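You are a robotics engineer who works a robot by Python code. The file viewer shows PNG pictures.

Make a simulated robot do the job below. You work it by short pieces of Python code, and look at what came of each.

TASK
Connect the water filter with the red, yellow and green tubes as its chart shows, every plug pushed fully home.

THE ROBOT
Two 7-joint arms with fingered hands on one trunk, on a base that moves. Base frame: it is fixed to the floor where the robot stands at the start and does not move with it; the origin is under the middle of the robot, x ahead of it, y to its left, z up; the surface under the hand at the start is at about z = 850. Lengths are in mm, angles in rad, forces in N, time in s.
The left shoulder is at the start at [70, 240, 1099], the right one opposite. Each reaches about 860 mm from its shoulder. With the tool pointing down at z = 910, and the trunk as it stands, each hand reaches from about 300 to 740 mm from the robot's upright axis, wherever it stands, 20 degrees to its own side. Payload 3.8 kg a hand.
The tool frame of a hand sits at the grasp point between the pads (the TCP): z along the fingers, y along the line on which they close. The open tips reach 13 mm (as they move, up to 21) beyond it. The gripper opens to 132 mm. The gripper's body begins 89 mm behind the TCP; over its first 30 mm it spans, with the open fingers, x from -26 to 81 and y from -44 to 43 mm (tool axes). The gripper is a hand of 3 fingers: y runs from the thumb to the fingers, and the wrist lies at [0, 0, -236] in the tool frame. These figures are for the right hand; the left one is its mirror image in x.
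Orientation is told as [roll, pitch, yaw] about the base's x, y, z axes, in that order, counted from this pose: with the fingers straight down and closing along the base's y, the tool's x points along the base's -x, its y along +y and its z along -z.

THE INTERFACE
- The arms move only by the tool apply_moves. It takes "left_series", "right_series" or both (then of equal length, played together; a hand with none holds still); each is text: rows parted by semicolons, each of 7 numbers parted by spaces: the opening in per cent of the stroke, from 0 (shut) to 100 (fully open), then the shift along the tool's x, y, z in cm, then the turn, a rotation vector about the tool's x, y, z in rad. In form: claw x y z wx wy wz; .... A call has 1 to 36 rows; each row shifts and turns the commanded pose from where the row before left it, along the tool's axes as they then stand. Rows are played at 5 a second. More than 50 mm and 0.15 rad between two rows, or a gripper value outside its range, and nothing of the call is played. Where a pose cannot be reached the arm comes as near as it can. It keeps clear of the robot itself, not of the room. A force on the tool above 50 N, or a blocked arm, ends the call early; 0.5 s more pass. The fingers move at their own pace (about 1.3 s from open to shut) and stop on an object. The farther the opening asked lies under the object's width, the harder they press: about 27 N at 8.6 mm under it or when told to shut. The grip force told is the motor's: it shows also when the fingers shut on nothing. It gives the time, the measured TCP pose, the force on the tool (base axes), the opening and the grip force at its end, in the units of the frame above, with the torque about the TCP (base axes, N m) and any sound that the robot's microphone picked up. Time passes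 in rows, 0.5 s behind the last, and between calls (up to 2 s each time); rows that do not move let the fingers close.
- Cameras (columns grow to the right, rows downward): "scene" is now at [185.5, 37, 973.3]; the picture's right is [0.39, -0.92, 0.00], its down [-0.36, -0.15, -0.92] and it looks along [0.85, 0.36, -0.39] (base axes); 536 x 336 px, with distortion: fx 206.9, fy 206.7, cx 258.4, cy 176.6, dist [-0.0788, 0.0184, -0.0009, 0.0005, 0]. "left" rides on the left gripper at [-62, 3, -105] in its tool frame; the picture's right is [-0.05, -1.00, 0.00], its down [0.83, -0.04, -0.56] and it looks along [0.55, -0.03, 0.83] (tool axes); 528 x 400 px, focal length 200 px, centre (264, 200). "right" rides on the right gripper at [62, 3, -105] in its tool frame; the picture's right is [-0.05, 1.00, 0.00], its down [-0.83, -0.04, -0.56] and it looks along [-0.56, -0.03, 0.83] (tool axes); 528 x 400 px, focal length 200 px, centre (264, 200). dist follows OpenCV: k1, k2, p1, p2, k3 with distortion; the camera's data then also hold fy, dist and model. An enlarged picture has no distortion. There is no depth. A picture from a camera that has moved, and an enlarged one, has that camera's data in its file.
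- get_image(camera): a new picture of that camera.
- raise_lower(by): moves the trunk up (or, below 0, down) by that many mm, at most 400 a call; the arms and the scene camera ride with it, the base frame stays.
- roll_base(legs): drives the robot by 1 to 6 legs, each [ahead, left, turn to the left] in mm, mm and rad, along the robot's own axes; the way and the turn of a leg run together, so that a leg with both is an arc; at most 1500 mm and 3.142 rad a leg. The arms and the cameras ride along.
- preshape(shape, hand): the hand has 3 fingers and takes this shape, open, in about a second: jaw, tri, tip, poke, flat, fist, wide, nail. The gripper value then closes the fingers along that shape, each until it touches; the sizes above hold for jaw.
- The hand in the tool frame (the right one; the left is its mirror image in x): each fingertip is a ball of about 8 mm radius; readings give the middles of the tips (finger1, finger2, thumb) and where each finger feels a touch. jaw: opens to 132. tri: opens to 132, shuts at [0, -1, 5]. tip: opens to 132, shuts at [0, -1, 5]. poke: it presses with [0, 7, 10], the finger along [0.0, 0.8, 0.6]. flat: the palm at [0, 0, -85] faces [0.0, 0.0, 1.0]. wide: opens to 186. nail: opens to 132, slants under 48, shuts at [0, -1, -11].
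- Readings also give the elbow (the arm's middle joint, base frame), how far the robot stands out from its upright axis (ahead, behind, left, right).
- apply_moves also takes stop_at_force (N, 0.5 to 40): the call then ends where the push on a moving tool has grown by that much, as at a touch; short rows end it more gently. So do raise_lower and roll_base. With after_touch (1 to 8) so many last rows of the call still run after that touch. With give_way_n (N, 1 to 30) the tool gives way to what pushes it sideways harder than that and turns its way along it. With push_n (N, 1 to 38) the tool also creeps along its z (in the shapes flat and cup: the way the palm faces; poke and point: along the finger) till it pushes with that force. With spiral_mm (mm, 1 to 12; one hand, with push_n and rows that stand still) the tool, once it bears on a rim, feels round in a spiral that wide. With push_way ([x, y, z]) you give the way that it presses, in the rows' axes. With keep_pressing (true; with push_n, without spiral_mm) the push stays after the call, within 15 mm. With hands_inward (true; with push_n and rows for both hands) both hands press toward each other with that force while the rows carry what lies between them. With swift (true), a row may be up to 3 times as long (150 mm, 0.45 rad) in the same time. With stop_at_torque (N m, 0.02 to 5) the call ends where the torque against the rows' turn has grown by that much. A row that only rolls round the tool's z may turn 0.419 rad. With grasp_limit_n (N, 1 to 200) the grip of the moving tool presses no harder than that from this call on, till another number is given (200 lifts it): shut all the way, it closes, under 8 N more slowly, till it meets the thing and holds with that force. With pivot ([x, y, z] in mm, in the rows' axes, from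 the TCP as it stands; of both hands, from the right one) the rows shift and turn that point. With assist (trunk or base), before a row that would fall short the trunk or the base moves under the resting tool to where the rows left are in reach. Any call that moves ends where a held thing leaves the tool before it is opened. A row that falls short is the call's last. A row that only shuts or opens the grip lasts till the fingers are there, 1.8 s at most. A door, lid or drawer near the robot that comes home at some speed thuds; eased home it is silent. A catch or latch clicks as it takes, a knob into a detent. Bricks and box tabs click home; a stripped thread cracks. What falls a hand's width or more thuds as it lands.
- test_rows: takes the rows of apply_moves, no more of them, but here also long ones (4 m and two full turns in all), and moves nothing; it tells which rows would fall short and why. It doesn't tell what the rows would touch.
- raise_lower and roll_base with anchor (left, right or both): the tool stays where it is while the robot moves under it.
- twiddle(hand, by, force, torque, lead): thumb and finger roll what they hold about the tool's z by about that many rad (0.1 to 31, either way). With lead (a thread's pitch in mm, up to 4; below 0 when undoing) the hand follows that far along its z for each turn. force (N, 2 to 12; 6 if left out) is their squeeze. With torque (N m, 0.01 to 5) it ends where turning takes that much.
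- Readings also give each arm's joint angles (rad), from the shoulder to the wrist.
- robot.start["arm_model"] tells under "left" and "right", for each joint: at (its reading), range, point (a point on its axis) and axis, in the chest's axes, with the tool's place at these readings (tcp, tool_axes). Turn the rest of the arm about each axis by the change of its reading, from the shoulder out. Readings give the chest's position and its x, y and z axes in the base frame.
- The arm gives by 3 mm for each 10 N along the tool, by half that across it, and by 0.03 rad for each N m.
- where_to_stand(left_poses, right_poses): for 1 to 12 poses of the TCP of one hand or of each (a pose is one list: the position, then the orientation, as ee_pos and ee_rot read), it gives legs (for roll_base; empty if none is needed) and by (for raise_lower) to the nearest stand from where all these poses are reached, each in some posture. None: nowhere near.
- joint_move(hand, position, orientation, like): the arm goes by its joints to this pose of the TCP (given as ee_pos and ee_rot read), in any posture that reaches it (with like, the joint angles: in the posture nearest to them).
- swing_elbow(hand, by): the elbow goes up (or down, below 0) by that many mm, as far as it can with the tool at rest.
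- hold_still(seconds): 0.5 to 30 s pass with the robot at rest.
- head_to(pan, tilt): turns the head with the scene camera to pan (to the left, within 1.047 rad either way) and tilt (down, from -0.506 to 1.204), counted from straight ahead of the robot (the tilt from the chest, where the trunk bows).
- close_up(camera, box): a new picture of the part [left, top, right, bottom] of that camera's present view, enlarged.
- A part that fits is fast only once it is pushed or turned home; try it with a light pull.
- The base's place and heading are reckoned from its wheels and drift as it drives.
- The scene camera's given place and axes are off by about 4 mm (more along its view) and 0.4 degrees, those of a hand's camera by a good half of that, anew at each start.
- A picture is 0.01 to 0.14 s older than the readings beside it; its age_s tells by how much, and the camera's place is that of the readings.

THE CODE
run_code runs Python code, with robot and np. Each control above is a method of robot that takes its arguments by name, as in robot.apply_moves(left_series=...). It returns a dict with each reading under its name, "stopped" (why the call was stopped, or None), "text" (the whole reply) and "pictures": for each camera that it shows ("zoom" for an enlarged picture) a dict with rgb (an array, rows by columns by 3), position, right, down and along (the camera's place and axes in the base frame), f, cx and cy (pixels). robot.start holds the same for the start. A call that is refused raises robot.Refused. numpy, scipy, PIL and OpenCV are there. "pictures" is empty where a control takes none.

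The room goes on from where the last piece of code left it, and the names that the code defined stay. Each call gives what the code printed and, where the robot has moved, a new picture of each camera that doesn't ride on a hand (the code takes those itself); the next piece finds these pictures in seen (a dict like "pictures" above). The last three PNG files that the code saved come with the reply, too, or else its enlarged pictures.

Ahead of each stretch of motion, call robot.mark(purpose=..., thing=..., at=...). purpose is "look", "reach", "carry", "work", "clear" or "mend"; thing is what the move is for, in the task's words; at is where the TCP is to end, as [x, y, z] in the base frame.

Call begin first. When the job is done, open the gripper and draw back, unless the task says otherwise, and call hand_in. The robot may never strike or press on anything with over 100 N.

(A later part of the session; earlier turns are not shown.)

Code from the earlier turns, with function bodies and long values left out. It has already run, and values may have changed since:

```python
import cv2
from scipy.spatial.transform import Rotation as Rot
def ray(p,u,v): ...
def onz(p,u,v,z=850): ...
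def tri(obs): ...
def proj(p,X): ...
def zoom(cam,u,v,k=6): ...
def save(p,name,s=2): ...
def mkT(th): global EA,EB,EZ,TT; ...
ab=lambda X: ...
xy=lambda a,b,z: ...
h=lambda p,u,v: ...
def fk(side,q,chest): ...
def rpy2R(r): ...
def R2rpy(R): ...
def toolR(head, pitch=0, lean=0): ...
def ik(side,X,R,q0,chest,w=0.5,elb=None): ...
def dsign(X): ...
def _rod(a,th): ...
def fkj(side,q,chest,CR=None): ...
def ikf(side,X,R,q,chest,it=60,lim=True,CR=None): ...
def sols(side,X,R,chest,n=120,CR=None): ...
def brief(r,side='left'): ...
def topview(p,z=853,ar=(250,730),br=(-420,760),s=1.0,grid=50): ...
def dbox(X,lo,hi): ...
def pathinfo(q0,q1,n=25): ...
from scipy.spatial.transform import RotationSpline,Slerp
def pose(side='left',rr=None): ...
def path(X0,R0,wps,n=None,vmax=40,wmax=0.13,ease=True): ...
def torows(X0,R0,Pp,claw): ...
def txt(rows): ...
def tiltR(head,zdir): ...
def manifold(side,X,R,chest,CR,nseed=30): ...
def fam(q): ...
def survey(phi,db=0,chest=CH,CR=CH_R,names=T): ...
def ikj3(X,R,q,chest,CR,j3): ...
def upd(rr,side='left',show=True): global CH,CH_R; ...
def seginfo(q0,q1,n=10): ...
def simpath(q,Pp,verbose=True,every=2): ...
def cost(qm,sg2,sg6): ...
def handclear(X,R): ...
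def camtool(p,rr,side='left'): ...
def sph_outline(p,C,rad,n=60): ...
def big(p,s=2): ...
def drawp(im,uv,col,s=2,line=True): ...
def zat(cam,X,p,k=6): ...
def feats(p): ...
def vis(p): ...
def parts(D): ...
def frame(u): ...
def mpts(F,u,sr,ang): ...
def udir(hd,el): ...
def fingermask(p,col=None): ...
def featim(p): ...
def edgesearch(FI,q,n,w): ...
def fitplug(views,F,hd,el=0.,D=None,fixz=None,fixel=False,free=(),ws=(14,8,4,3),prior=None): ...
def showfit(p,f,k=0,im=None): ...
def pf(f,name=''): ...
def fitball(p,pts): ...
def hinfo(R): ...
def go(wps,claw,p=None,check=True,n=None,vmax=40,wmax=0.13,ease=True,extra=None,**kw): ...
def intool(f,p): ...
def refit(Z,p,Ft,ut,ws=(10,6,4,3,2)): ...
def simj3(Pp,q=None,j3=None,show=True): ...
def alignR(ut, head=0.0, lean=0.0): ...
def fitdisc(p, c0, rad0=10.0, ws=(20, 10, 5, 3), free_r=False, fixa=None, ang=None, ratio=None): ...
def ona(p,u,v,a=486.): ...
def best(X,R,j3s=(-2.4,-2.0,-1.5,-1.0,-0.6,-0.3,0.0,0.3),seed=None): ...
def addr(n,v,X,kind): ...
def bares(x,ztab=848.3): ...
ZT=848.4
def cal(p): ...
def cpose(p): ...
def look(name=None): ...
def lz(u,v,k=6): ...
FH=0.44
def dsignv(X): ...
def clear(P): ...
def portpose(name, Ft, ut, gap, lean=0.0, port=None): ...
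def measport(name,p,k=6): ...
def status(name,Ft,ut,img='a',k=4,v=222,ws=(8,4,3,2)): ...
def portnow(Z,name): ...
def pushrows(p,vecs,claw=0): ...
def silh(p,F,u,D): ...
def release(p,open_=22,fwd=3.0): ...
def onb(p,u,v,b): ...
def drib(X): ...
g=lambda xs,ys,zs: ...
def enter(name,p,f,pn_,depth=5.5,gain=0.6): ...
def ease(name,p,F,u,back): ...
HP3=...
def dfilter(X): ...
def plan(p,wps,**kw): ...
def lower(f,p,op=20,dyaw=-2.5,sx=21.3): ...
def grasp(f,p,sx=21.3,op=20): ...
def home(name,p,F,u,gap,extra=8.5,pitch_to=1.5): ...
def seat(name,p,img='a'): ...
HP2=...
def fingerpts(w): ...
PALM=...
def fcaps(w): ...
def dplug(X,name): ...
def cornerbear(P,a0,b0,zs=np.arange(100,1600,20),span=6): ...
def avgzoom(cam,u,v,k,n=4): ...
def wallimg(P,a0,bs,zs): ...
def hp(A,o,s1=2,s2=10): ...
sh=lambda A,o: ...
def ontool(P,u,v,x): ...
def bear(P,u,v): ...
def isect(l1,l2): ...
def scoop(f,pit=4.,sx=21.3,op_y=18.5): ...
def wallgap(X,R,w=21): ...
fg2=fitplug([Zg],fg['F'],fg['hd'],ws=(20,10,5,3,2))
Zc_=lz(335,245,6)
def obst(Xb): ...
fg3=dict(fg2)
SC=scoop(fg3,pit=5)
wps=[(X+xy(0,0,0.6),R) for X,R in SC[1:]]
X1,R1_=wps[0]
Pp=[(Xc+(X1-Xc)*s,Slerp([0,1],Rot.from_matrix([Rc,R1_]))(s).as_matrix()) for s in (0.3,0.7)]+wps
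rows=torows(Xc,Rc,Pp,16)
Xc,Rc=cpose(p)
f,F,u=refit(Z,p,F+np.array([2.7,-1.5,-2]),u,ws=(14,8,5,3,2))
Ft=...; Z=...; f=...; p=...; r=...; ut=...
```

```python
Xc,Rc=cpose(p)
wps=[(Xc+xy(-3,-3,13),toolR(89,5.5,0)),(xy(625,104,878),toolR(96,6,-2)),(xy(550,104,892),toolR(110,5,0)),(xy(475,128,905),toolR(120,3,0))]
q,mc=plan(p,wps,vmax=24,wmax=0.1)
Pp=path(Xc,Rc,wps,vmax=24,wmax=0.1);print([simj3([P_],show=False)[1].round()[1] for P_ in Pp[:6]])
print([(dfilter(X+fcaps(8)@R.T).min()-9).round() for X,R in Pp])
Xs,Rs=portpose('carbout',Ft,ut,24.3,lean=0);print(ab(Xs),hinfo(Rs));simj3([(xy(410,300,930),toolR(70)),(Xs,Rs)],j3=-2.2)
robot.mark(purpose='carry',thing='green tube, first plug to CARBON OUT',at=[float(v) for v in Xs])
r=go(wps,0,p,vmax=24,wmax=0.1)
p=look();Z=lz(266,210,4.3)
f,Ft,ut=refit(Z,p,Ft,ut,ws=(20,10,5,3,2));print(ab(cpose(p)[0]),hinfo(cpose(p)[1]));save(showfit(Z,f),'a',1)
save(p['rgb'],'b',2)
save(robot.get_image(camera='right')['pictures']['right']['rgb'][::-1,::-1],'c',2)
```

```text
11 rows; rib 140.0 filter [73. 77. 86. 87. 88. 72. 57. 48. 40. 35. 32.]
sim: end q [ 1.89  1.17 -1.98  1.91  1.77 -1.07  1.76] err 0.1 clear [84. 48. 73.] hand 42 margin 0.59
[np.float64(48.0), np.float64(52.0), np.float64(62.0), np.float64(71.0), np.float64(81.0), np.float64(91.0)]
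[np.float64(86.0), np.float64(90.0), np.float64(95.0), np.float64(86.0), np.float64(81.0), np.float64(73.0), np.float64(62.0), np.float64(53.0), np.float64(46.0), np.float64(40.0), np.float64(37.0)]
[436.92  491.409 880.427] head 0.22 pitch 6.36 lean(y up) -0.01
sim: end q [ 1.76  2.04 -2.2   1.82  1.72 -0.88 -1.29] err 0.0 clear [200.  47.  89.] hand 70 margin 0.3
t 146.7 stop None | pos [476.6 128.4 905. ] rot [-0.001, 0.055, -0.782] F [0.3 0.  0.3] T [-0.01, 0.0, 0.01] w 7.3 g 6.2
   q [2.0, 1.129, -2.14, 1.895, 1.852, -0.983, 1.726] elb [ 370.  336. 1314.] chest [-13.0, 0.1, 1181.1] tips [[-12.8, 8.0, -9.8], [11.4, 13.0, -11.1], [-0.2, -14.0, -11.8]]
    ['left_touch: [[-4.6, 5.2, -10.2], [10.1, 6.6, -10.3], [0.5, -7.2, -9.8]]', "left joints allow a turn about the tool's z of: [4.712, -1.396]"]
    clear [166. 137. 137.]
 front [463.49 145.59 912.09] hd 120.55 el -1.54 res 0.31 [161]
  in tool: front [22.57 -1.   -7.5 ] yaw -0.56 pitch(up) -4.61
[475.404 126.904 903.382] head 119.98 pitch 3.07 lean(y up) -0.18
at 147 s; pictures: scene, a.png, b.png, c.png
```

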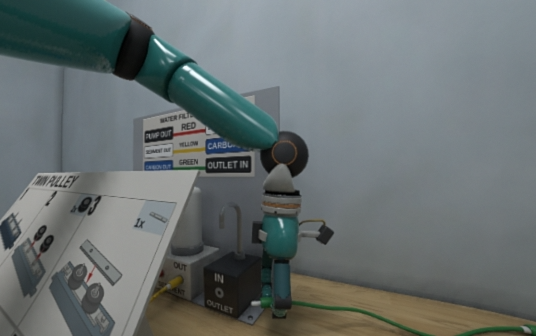

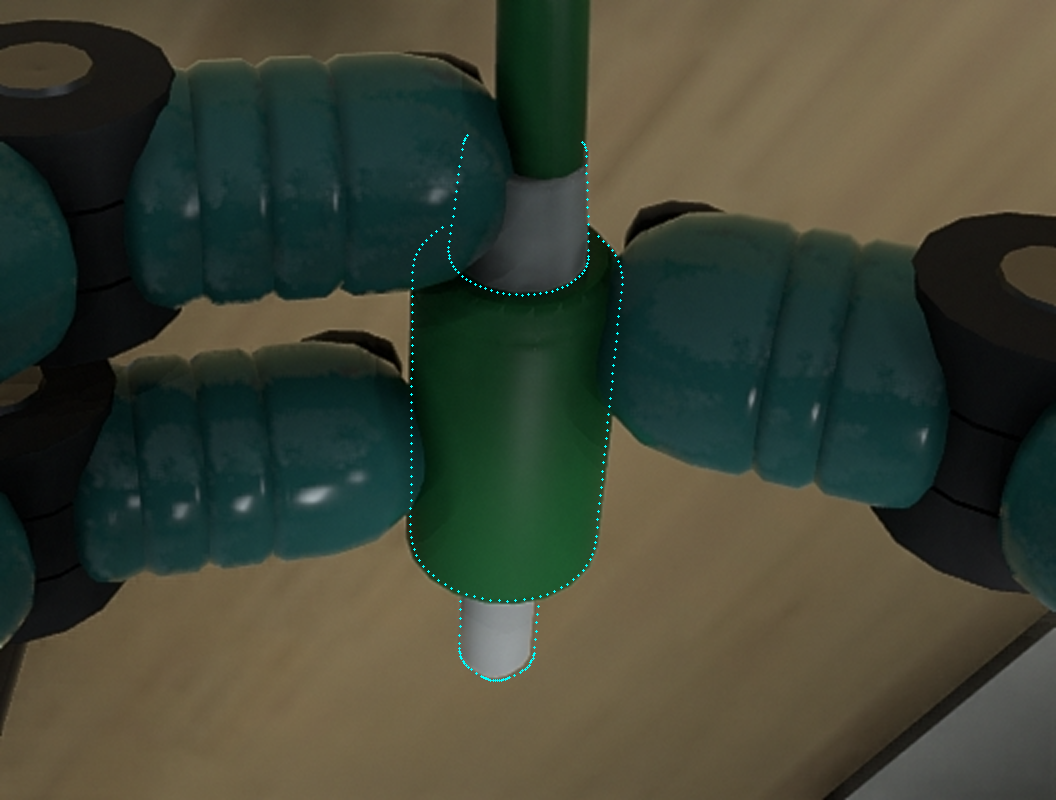

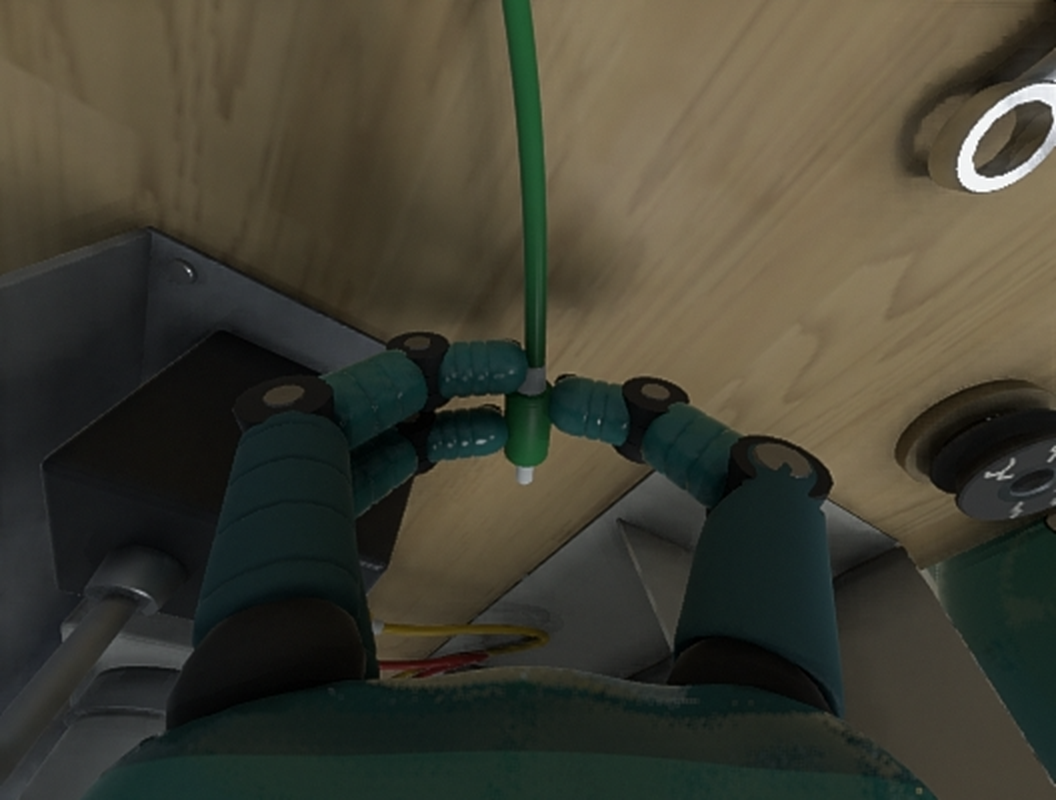

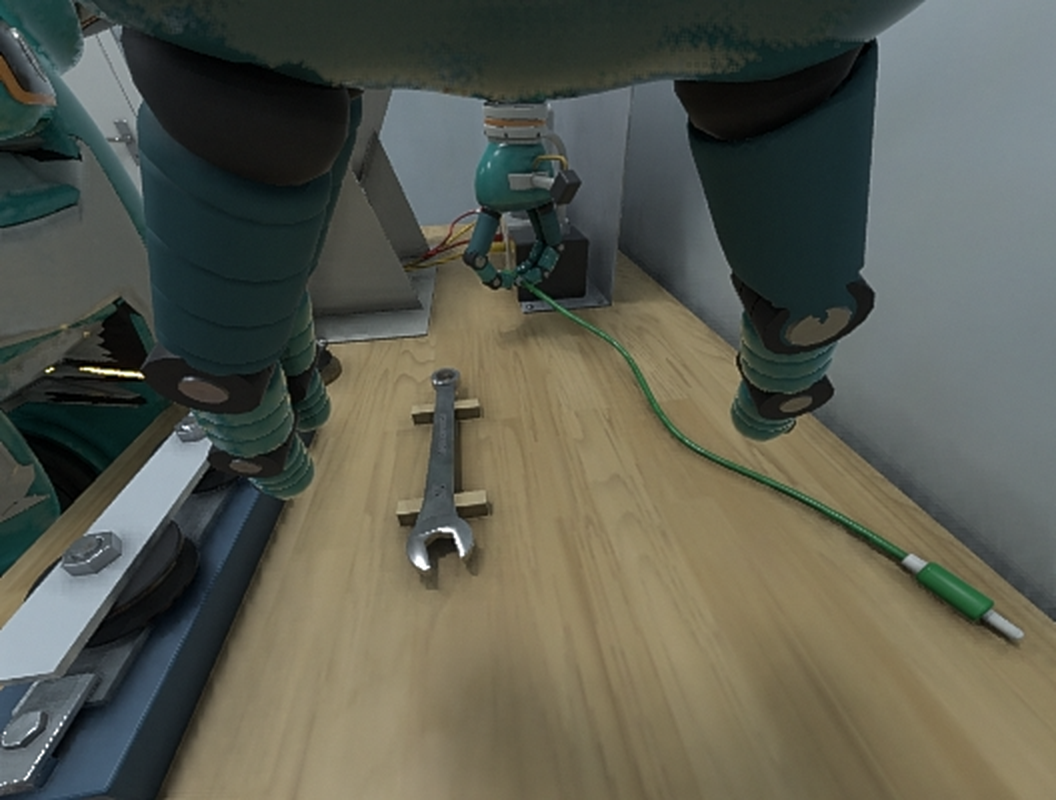

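```python
Fe=np.array([21.8,-1.0,-8.5]);ue=Rot.from_rotvec([0,np.radians(-4.5),0]).apply([1,-0.008,0]);print(ue)
Xc,Rc=cpose(p)
for ln in (0,8):
    Xs,Rs=portpose('carbout',Fe,ue,23.3,lean=ln);Xh,Rh=portpose('carbout',Fe,ue,0,lean=ln)
    wps=[(xy(425,190,922),toolR(108,0,0)),(xy(410,280,930),toolR(90,0,0)),(xy(410,380,930),toolR(64,0,0)),(xy(420,460,920),toolR(26,1,ln*0.6)),(xy(431,489,898),toolR(5,3,ln)),(Xs,Rs)]
    Pp=path(Xc,Rc,wps,vmax=30,wmax=0.11)
    print(ln,ab(Xs).round(1),hinfo(Rs),len(Pp),'home: filter',dfilter(Xh+HP3@Rh.T).min().round(1),'yellow',dplug(Xh+fcaps(5)@Rh.T,'carbin').min().round(1),dplug(Xh+fcaps(26)@Rh.T,'carbin').min().round(1))
    for j in (-1.75,-2.0,-2.2,-2.4):simj3(Pp,j3=j)
    print('fingers-filter/rib',[np.min([dfilter(X+fcaps(8)@R.T).min()-9,drib(X+fcaps(8)@R.T).min()-9]).round() for X,R in Pp])
    print('body-filter',[dfilter(X+HP3@R.T).min().round() for X,R in Pp],'rib',min(drib(X+HP2@R.T).min().round() for X,R in Pp))
    print('plugs',[min(dplug(X+fcaps(8)@R.T,n_).min() for n_ in ('sedout','sedin','carbin')).round() for X,R in Pp])
```

```text
[ 0.997 -0.008  0.078]
0 [436.1 491.5 882.5] head -0.02 pitch 4.50 lean(y up) -0.02 21 home: filter 2.8 yellow 7.4 1.2
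sim: end q [ 1.28  2.   -1.75  1.81  1.81 -0.87 -1.32] err 0.0 clear [131.  56.  87.] hand 51 margin 0.27
sim: end q [ 1.55  2.01 -2.    1.81  1.77 -0.9  -1.31] err 0.0 clear [155.  54.  87.] hand 51 margin 0.28
sim: end q [ 1.77  2.02 -2.2   1.8   1.74 -0.92 -1.31] err 0.0 clear [172.  53.  87.] hand 51 margin 0.28
sim: end q [ 2.    2.04 -2.4   1.79  1.71 -0.95 -1.3 ] err 0.0 clear [188.  51.  87.] hand 51 margin 0.17
fingers-filter/rib [np.float64(33.0), np.float64(23.0), np.float64(13.0), np.float64(19.0), np.float64(13.0), np.float64(14.0), np.float64(31.0), np.float64(33.0), np.float64(33.0), np.float64(28.0), np.float64(27.0), np.float64(29.0), np.float64(30.0), np.float64(29.0), np.float64(29.0), np.float64(28.0), np.float64(27.0), np.float64(27.0), np.float64(27.0), np.float64(26.0), np.float64(25.0)]
body-filter [np.float64(29.0), np.float64(23.0), np.float64(26.0), np.float64(20.0), np.float64(19.0), np.float64(19.0), np.float64(29.0), np.float64(38.0), np.float64(28.0), np.float64(24.0), np.float64(24.0), np.float64(26.0), np.float64(30.0), np.float64(35.0), np.float64(34.0), np.float64(32.0), np.float64(30.0), np.float64(27.0), np.float64(26.0), np.float64(26.0), np.float64(26.0)] rib 30.0
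plugs [np.float64(172.0), np.float64(160.0), np.float64(142.0), np.float64(120.0), np.float64(96.0), np.float64(72.0), np.float64(52.0), np.float64(40.0), np.float64(40.0), np.float64(42.0), np.float64(37.0), np.float64(37.0), np.float64(37.0), np.float64(38.0), np.float64(40.0), np.float64(42.0), np.float64(45.0), np.float64(37.0), np.float64(25.0), np.float64(16.0), np.float64(11.0)]
8 [436.1 492.9 882.5] head -0.64 pitch 4.39 lean(y up) -8.02 22 home: filter 2.7 yellow 11.8 5.6
sim: end q [ 1.31  1.98 -1.75  1.89  1.57 -0.94 -1.1 ] err 0.0 clear [131.  55.  87.] hand 54 margin 0.27
sim: end q [ 1.57  1.99 -2.    1.89  1.55 -0.96 -1.1 ] err 0.0 clear [155.  54.  87.] hand 54 margin 0.28
sim: end q [ 1.78  2.   -2.2   1.88  1.53 -0.98 -1.1 ] err 0.0 clear [172.  53.  87.] hand 54 margin 0.28
sim: end q [ 2.    2.01 -2.4   1.87  1.5  -1.   -1.1 ] err 0.0 clear [188.  51.  87.] hand 54 margin 0.17
fingers-filter/rib [np.float64(33.0), np.float64(24.0), np.float64(13.0), np.float64(19.0), np.float64(12.0), np.float64(12.0), np.float64(26.0), np.float64(33.0), np.float64(33.0), np.float64(29.0), np.float64(27.0), np.float64(27.0), np.float64(29.0), np.float64(29.0), np.float64(28.0), np.float64(27.0), np.float64(26.0), np.float64(26.0), np.float64(26.0), np.float64(27.0), np.float64(26.0), np.float64(25.0)]
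body-filter [np.float64(29.0), np.float64(24.0), np.float64(25.0), np.float64(21.0), np.float64(19.0), np.float64(19.0), np.float64(25.0), np.float64(39.0), np.float64(31.0), np.float64(25.0), np.float64(23.0), np.float64(24.0), np.float64(27.0), np.float64(30.0), np.float64(31.0), np.float64(29.0), np.float64(26.0), np.float64(24.0), np.float64(23.0), np.float64(24.0), np.float64(26.0), np.float64(26.0)] rib 28.0
plugs [np.float64(172.0), np.float64(161.0), np.float64(144.0), np.float64(123.0), np.float64(100.0), np.float64(76.0), np.float64(57.0), np.float64(42.0), np.float64(38.0), np.float64(41.0), np.float64(39.0), np.float64(36.0), np.float64(36.0), np.float64(36.0), np.float64(37.0), np.float64(37.0), np.float64(39.0), np.float64(41.0), np.float64(41.0), np.float64(29.0), np.float64(20.0), np.float64(15.0)]
at 147 s; pictures: none, as the robot has not moved
```

```python
Xs,Rs=portpose('carbout',Fe,ue,23.3,lean=8)
wps=[(xy(419,180,924),toolR(108,0,0)),(xy(407,280,931),toolR(90,0,0)),(xy(410,380,930),toolR(64,0,0)),(xy(420,460,920),toolR(26,1,5)),(xy(431,490,898),toolR(5,3,8)),(Xs,Rs)]
q,mc=plan(p,wps,vmax=30,wmax=0.11)
Pp=path(Xc,Rc,wps,vmax=30,wmax=0.11);print(min(np.min([dfilter(X+fcaps(8)@R.T).min()-9,drib(X+fcaps(8)@R.T).min()-9]).round() for X,R in Pp))
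assert mc.min()>50
r=go(wps,0,p,vmax=30,wmax=0.11)
L,Z,f,Ft,ut=status('carbout',Fe,ue,k=3.5,v=225,ws=(14,8,4,3,2))
pn_=portnow(Z,'carbout');print(hinfo(cpose(L)[1]))
save(L['rgb'],'b',2)
save(zoom('right',275,245,3)['rgb'][::-1,::-1],'c',2)
```

```text
22 rows; rib 28.0 filter [30. 26. 28. 31. 26. 23. 26. 41. 33. 26. 23. 24. 26. 30. 31. 28. 26. 24. 23. 24. 26. 26.]
sim: end q [ 1.72  1.99 -2.14  1.88  1.53 -0.97 -1.1 ] err 0.0 clear [167.  53.  86.] hand 55 margin 0.26
15.0
t 151.7 stop None | pos [436.2 495.9 884.7] rot [-0.139, 0.079, -2.885] F [-0.  -0.1  0.5] T [0.02, -0.01, 0.03] w 6.7 g 6.1
   q [1.799, 2.018, -2.187, 1.88, 1.529, -0.995, -1.119] elb [ 167.  525. 1274.] chest [-12.5, 0.2, 1178.4] tips [[-11.9, 8.7, -10.6], [11.4, 13.0, -11.1], [-0.2, -14.0, -11.8]]
    ['left_touch: [[-5.5, 5.1, -9.8], [10.2, 6.6, -10.0], [0.1, -8.1, -9.5]]', "left joints allow a turn about the tool's z of: [1.745, -4.014]"]
    clear [219.  53.  96.]
 front [455.38 494.73 894.65] hd 1.00 el 1.69 res 0.20 [143]
  in tool: front [22.58 -1.39 -7.9 ] yaw -1.27 pitch(up) -2.99
  gap body-face 25.10 | tip: past face -10.80, left 2.37, up 2.39 | tool [433.5 494.7 884.9]
  port now [478.64 493.26 894.06] 0.07 84
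head -0.68 pitch 4.47 lean(y up) -7.98
at 154 s; pictures: scene, a.png, b.png, c.png
```

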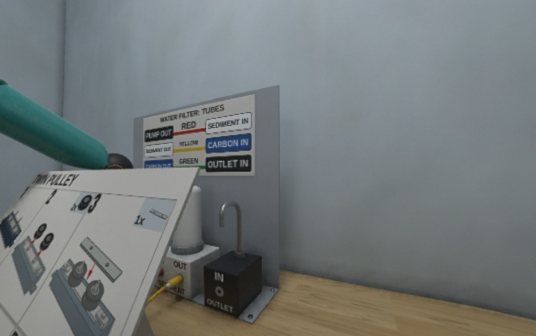

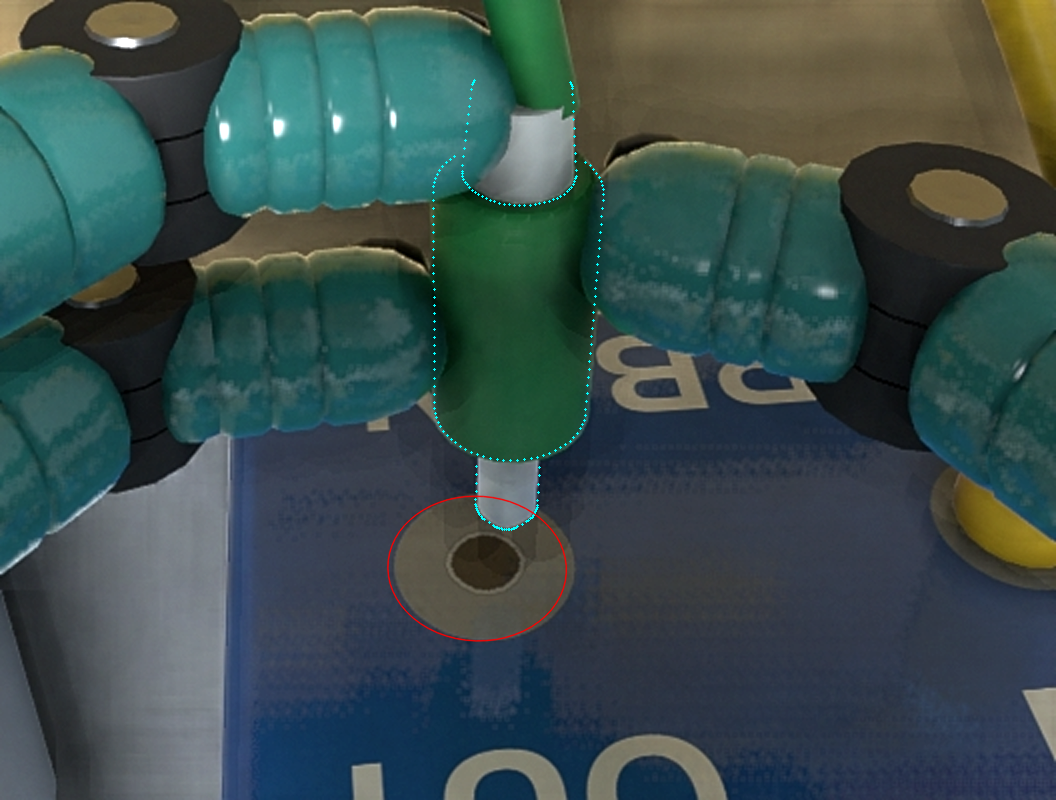

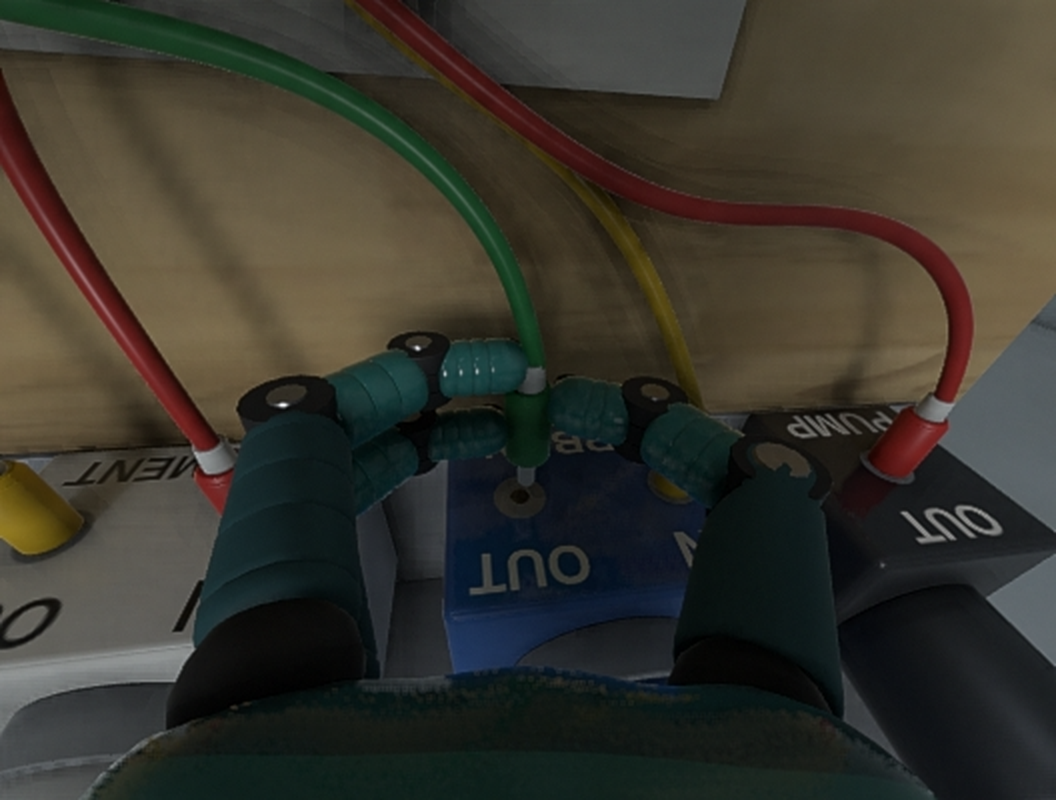

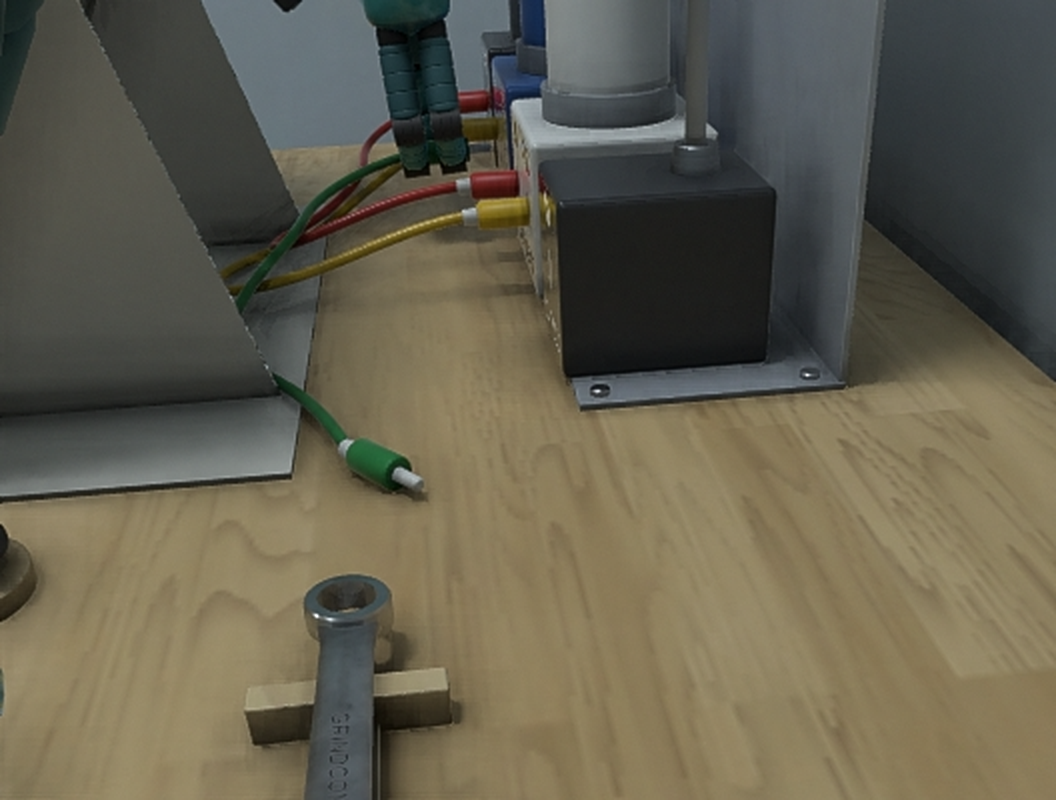

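```python
o=ab(Z['position']);d=(pn_-o)/np.linalg.norm(pn_-o);pn2=pn_+d*0.8;print(pn2)
robot.mark(purpose='work',thing='green plug into CARBON OUT',at=[float(v) for v in portpose('carbout',Ft,ut,0,lean=8,port=pn2)[0]])
p,f,F,u,gap,slip,r=enter('carbout',L,f,pn2,gain=0.5)
print(gap,slip)
if gap<11 and slip<2.5:
    r,p,Z,f,F,u=home('carbout',p,F,u,gap)
    print([l for l in r['text'].split('\n') if 'heard' in l],r['stopped'])
```

```text
[479.269 493.345 893.574]
enter: stop None F [-2.9 -0.6  0.4]
 front [469.51 492.68 893.37] hd 0.27 el 2.09 res 0.23 [95]
  in tool: front [21.34 -1.31 -9.79] yaw -1.13 pitch(up) -1.78
  gap body-face 9.76 | tip: past face 4.54, left -0.64, up 0.32 | tool [448.9 493.2 882.1]
9.762897034051079 2.2669233266935036
t 157.1 stop None | pos [460.1 494.7 884.2] rot [-0.146, 0.061, -2.89] F [-17.   -0.6   4.1] T [0.04, -0.21, -0.03] w 5.7 g 14.1
   q [1.778, 1.916, -2.18, 1.777, 1.602, -0.986, -1.154] elb [ 199.  513. 1275.] chest [-14.8, -1.8, 1179.5] tips [[-11.6, 7.1, -10.8], [11.3, 11.8, -10.3], [-0.1, -12.9, -13.3]]
    ['left_touch: [[-5.9, 5.5, -11.4], [10.5, 6.9, -10.0], [0.2, -6.6, -10.3]]', "left joints allow a turn about the tool's z of: [1.745, -4.014]", 'heard: snap']
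    clear [203.  68. 124.]
 front [479.1  493.58 894.16] hd 1.17 el 1.47 res 0.19 [72]
  in tool: front [20.68 -1.12 -9.62] yaw -1.70 pitch(up) -2.24
  gap body-face 0.17 | tip: past face 14.13, left 0.42, up 0.96 | tool [459.  494.2 883.3]
head -0.83 pitch 3.44 lean(y up) -8.35
['heard: snap'] None
at 157 s; pictures: scene, a.png
```

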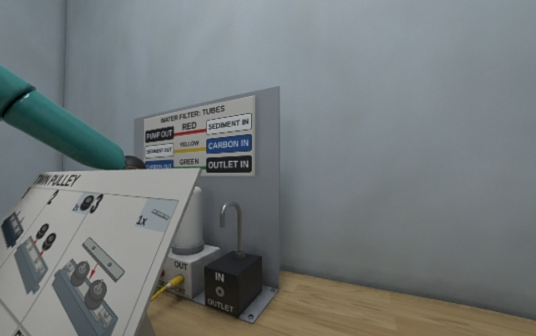

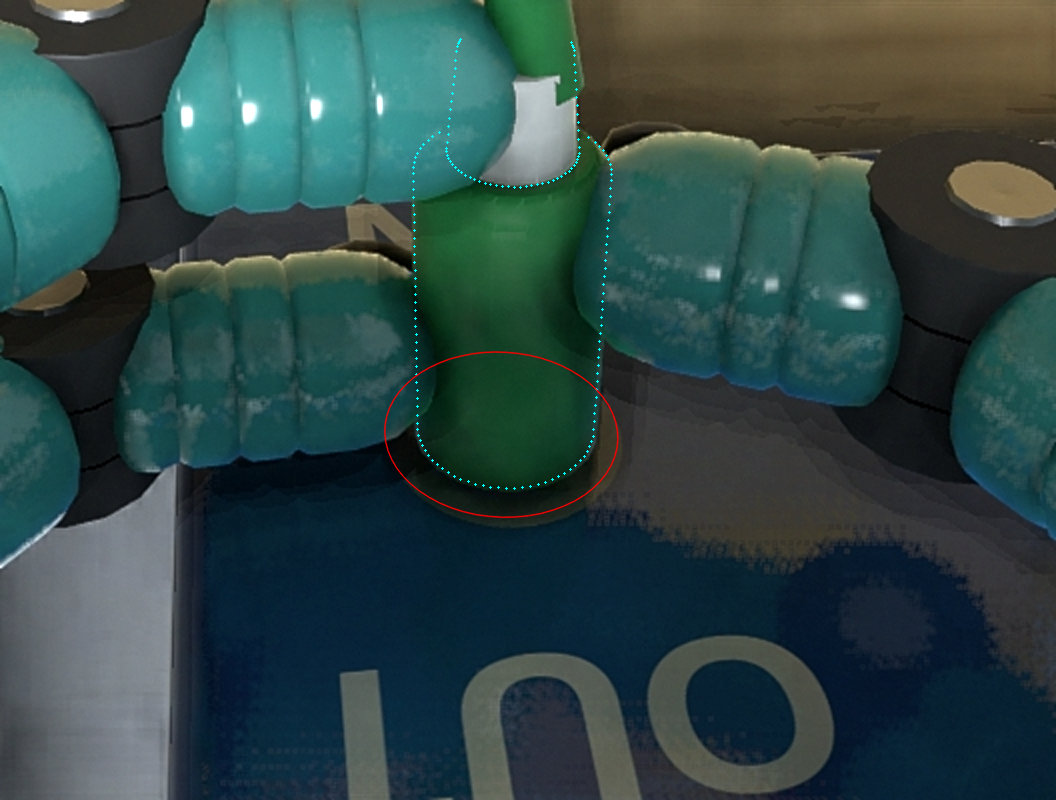

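```python
p,Z,f,F,u=ease('carbout',p,F,u,11)
gap=(xy(*pn2)-f['F'])@udir(np.radians(FH),0);print(gap)
if gap<1.8:
    robot.mark(purpose='clear',thing='green plug in CARBON OUT',at=[float(v) for v in cpose(p)[0]+xy(-5,0,2)])
    r=release(p,open_=18,fwd=1.0)
    p=look();seat('carbout',p,'b');print(ab(cpose(p)[0]),r.get('left_touch'),r['left_contact_force'])
    save(zoom('right',285,262,8)['rgb'][::-1,::-1],'c',2)
```

```text
pull F [-1.   3.   1.6] []
 front [479.8  493.32 894.78] hd 1.36 el 3.06 res 0.29 [84]
  in tool: front [21.75 -1.57 -9.43] yaw -2.25 pitch(up) -1.28
  gap body-face -0.54 | tip: past face 14.82, left 0.20, up 1.97 | tool [458.8 493.5 883.7]
-0.5350915754207862
carbout front [478.26 492.66 893.9 ] hd 1.95 el 1.62 res 0.42 [168]
  disc [480.56 493.   891.86] res 0.13 61 -> gap 0.12
[452.388 492.366 884.216] None [0.2, -0.1, 0.4]
at 159 s; pictures: scene, a.png, b.png, c.png
```

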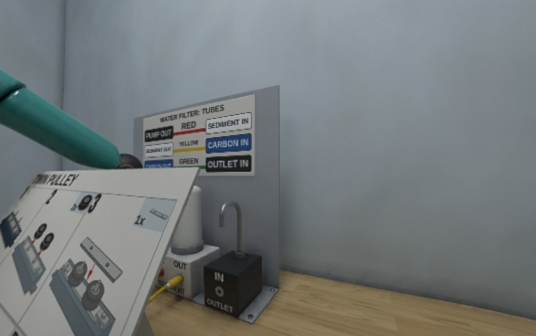

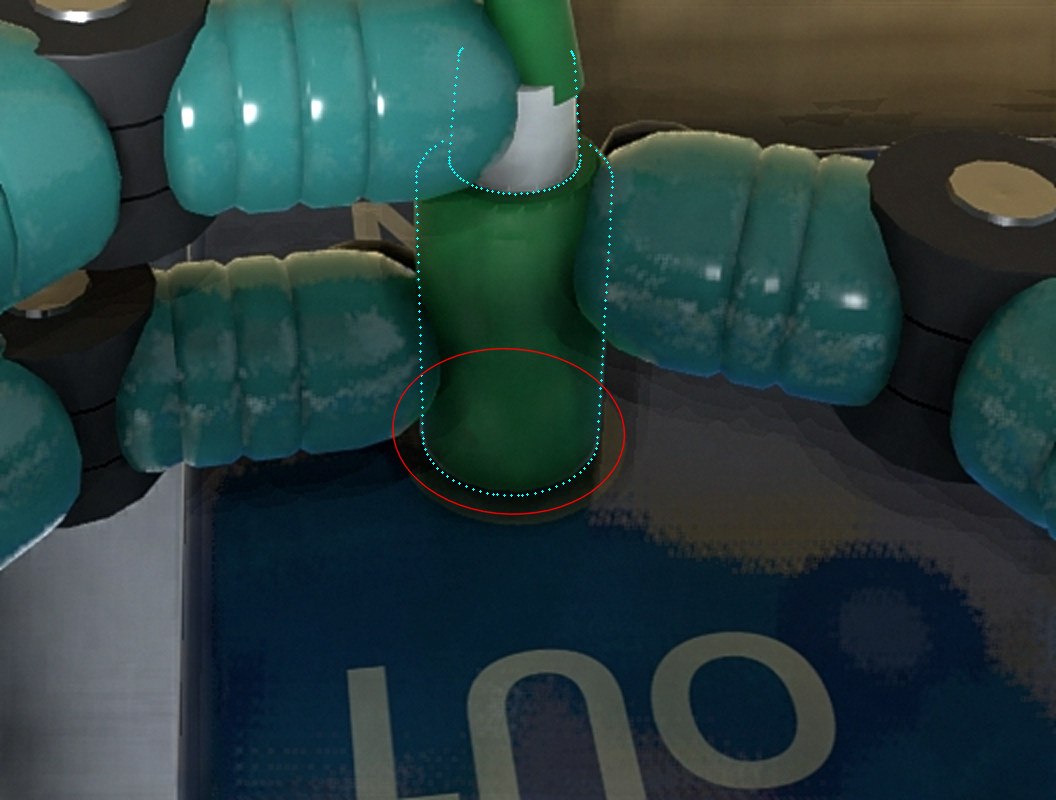

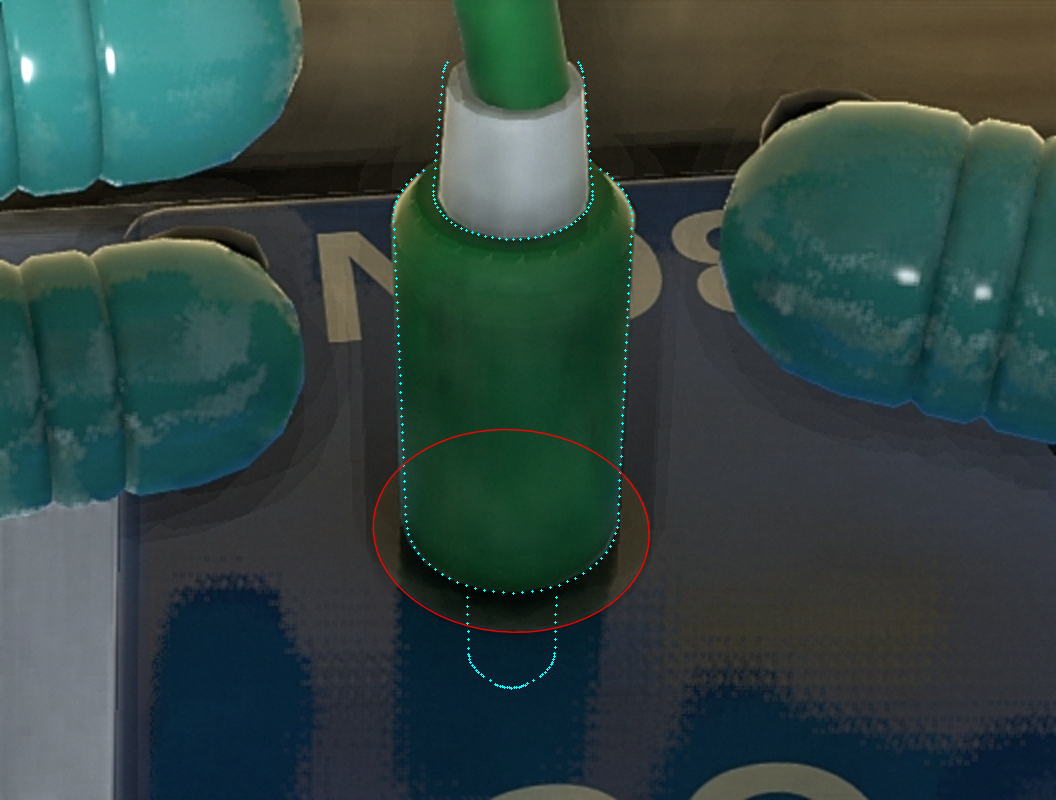

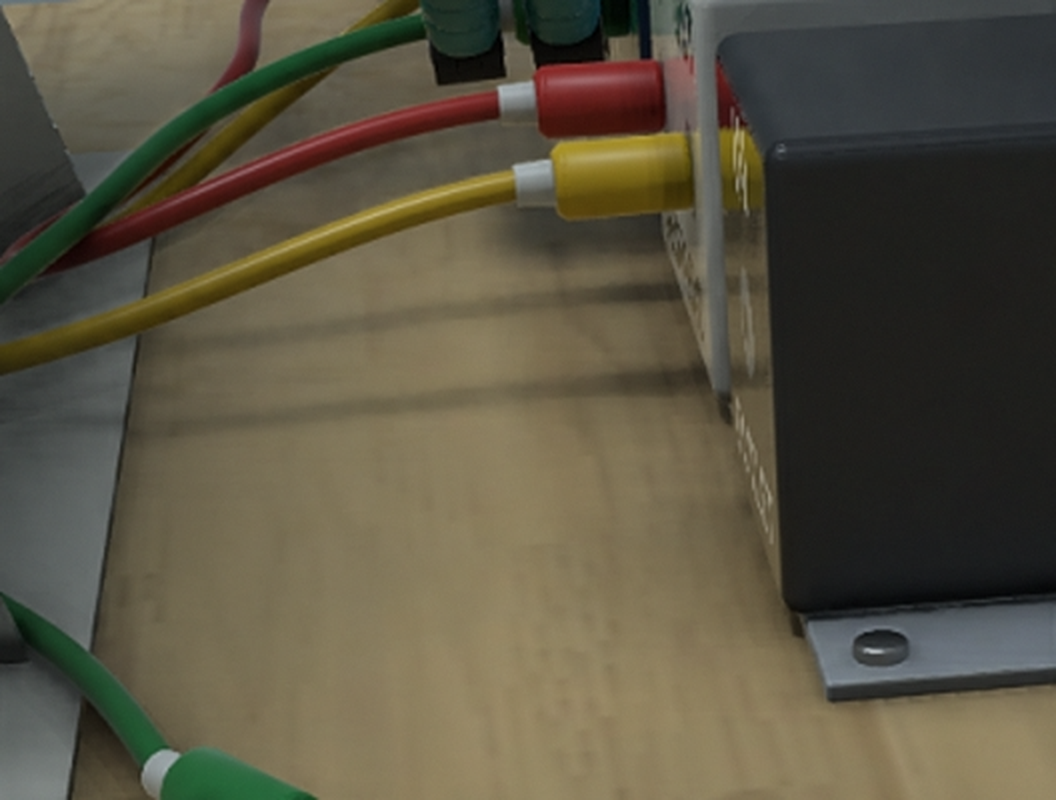

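```python
pr=robot.get_image(camera='right')['pictures']['right']
Zr=zoom('right',*proj(pr,xy(392,128,856)),7);save(Zr['rgb'],'b',2)
im=Zr['rgb'].astype(float);m=(im[...,1]>1.35*im[...,0])&(im[...,1]>1.25*im[...,2]);m=cv2.morphologyEx(m.astype(np.uint8),cv2.MORPH_OPEN,np.ones((21,21),np.uint8));vv,uu=np.nonzero(m);Cg=onz(Zr,uu.mean(),vv.mean(),ZT+7.15);print(ab(Cg))
best=None
for hd in (-75,-60,-45):
    ff=fitplug([Zr],Cg+14*udir(np.radians(hd),0),np.radians(hd),ws=(24,14,8,5,3,2),fixz=ZT+7.15,fixel=True);pf(ff)
    if best is None or sum(ff['n'])/(ff['rms']+.2)>sum(best['n'])/(best['rms']+.2):best=ff
fl=best;save(showfit(Zr,fl),'a',1)
ps=robot.get_image(camera='scene')['pictures']['scene']
Zt1=zoom('scene',*proj(ps,xy(500,243,980)),3.2);Zt2=zoom('right',*proj(pr,xy(500,243,980)),5)
save(np.hstack([np.pad(Zt1['rgb'],((0,400-Zt1['rgb'].shape[0]),(0,0),(0,0))),Zt2['rgb']]),'c',1.5);print(Zt1['rgb'].shape)
```

```text
[390.198 138.502 855.55 ]
 front [400.73 123.7  855.55] hd -53.31 el 0.01 res 0.10 [198]
 front [400.73 123.7  855.55] hd -53.31 el 0.01 res 0.09 [198]
 front [400.73 123.7  855.55] hd -53.31 el 0.01 res 0.09 [198]
(332, 536, 3)
at 159 s; pictures: b.png, a.png, c.png
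```

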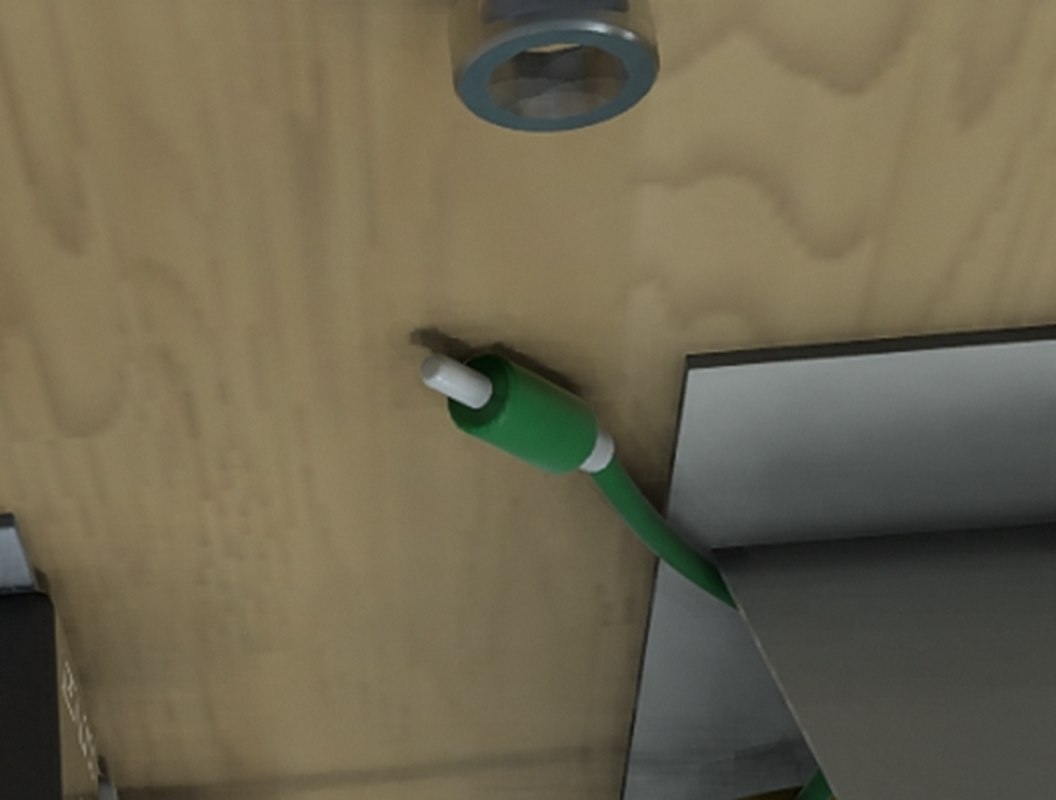

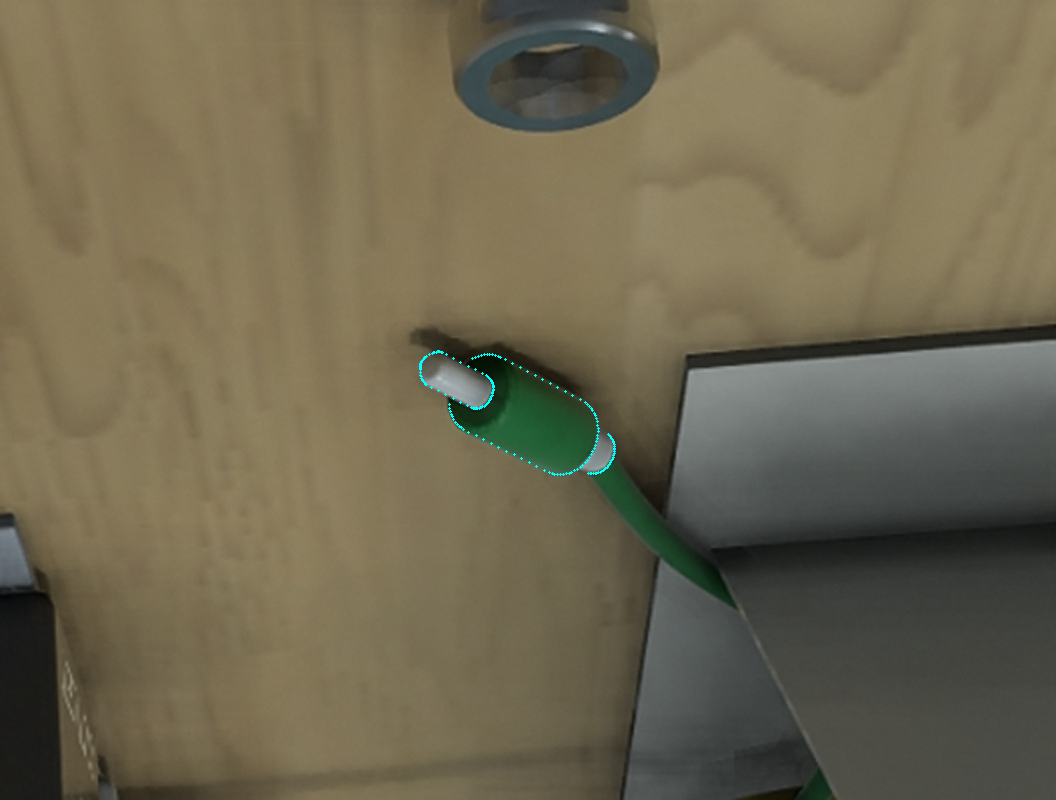

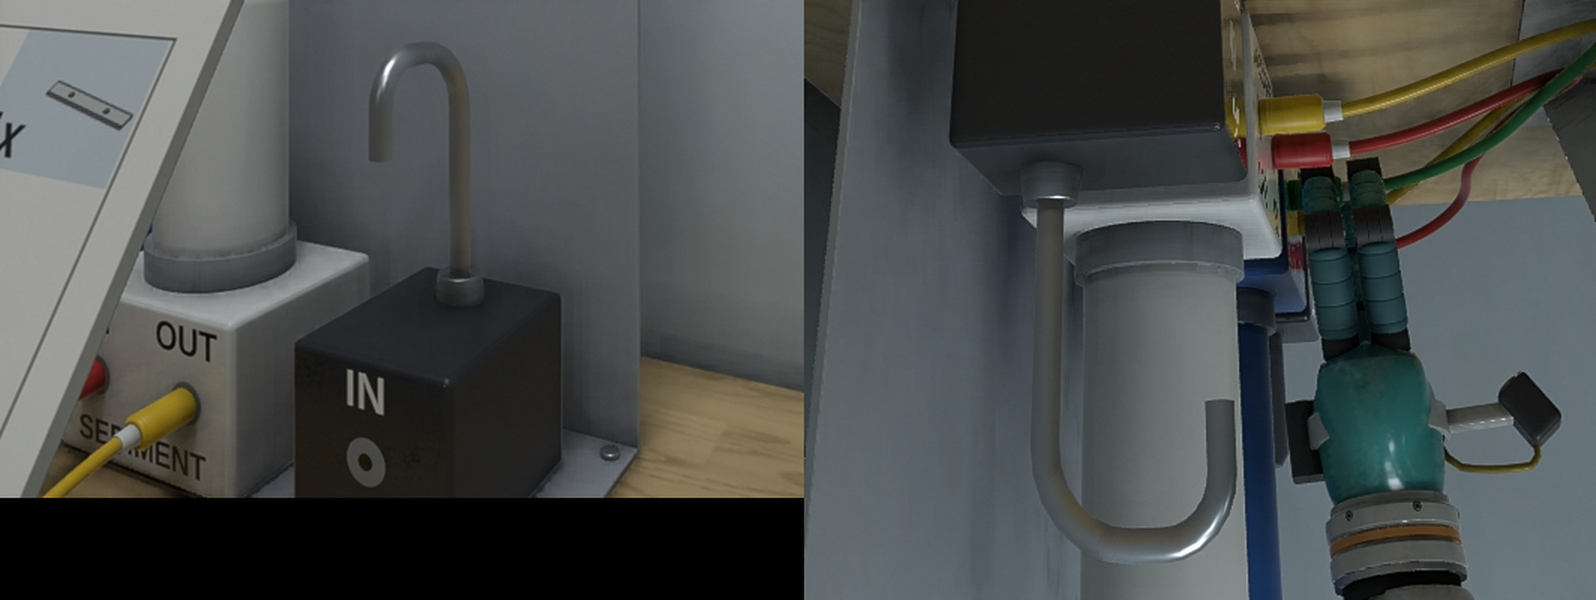

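```python
print(ab(tri([(Zt1,380/1.5,160/1.5),(Zt2,(1221-804)/1.5,401/1.5)])[0]),ab(tri([(Zt1,365/1.5,461/1.5),(Zt2,(1237-804)/1.5,113/1.5)])[0]))
p=look();Xc,Rc=cpose(p)
fl['F']=xy(400.2,119.5,855.55)
Rg=toolR(-53.3-2.5);Xg=fl['F']-13*fl['u']-Rg@np.array([21.3-13,-1.2,0]);Xg[2]=ZT+0.8;print(ab(Xg))
wps=[(xy(440,491,912),toolR(0,2,5)),(xy(414,440,932),toolR(-8,0,0)),(xy(404,300,932),toolR(-28,0,0)),(xy(399,190,922),toolR(-50,0,0)),(Xg+37*EZ,Rg)]
q,mc=plan(p,wps,vmax=42,wmax=0.13)
Pp=path(Xc,Rc,wps,vmax=42,wmax=0.13)
print('fingers',[np.min([dfilter(X+fcaps(25)@R.T).min()-9,drib(X+fcaps(25)@R.T).min()-9]).round() for X,R in Pp])
print('plugs',[min(dplug(X+fcaps(25)@R.T,n_).min() for n_ in ('sedout','sedin','carbin')).round() for X,R in Pp])
print('at grasp: rib',drib(Xg+HP2@Rg.T).min(),'hand',handclear(Xg,Rg))
for j in (-1.7,-2.0,-2.3):simj3(Pp+[(Xg,Rg)],j3=j)
Fn=np.array([21.3,-3,-9.5]);un=np.array([.998,-.05,0]);un/=np.linalg.norm(un)
for ln in (28,33,38):
    Xh,Rh=portpose('outlet',Fn,un,0,lean=ln);Xs,Rs=portpose('outlet',Fn,un,24,lean=ln)
    sp=np.array([[481,244,z] for z in range(1012,1050,4)])@TT;St=(sp-Xh)@Rh
    print(ln,'spout in tool',St[0].round(),St[-1].round(),'palm',dfilter(Xh+PALM@Rh.T).min().round(1),'box',dfilter(Xh+HP3@Rh.T).min().round(1));simj3([(Xg,Rg),(Xs,Rs),(Xh,Rh)],j3=-2.0)
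```

```text
[ 495.352  254.956 1010.904] [480.577 249.172 906.573]
[386.775 136.115 849.2  ]
12 rows; rib 18.0 filter [15. 31. 51. 52. 50. 47. 37. 25. 38. 37. 51. 59.]
sim: end q [ 2.    1.24 -2.17  2.27  1.55 -0.9  -0.98] err 0.0 clear [164.  66.  66.] hand 33 margin 0.23
fingers [np.float64(14.0), np.float64(24.0), np.float64(44.0), np.float64(56.0), np.float64(55.0), np.float64(51.0), np.float64(42.0), np.float64(33.0), np.float64(33.0), np.float64(35.0), np.float64(36.0), np.float64(43.0)]
plugs [np.float64(17.0), np.float64(35.0), np.float64(45.0), np.float64(43.0), np.float64(44.0), np.float64(44.0), np.float64(51.0), np.float64(76.0), np.float64(109.0), np.float64(136.0), np.float64(151.0), np.float64(160.0)]
at grasp: rib 16.427984731269596 hand 77.459513476755
sim: end q [ 1.52  1.28 -1.7   2.24  1.38 -1.12 -0.97] err 0.0 clear [98. 58. 66.] hand 33 margin 0.22
sim: end q [ 1.77  1.24 -2.    2.24  1.41 -0.96 -0.94] err 0.0 clear [130.  62.  66.] hand 33 margin 0.23
sim: end q [ 2.    1.13 -2.3   2.23  1.46 -0.75 -0.9 ] err 0.0 clear [158.  64.  66.] hand 33 margin 0.23
28 spout in tool [  17.  -61. -114.] [  16.  -78. -146.] palm 11.6 box 11.8
sim: end q [ 1.79  1.19 -2.    1.97  1.51 -1.43 -0.24] err 0.0 clear [130.  62.  72.] hand 77 margin 0.28
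33 spout in tool [  17.  -70. -108.] [  16.  -89. -139.] palm 20.1 box 17.2
sim: end q [ 1.78  1.13 -2.    1.94  1.51 -1.5  -0.21] err 0.0 clear [126.  62.  72.] hand 77 margin 0.28
38 spout in tool [  16.  -78. -102.] [  15. -100. -131.] palm 24.1 box 19.7
sim: end q [ 1.77  1.06 -2.    1.9   1.51 -1.57 -0.18] err 0.0 clear [119.  62.  72.] hand 77 margin 0.28
at 159 s; pictures: none, as the robot has not moved
```

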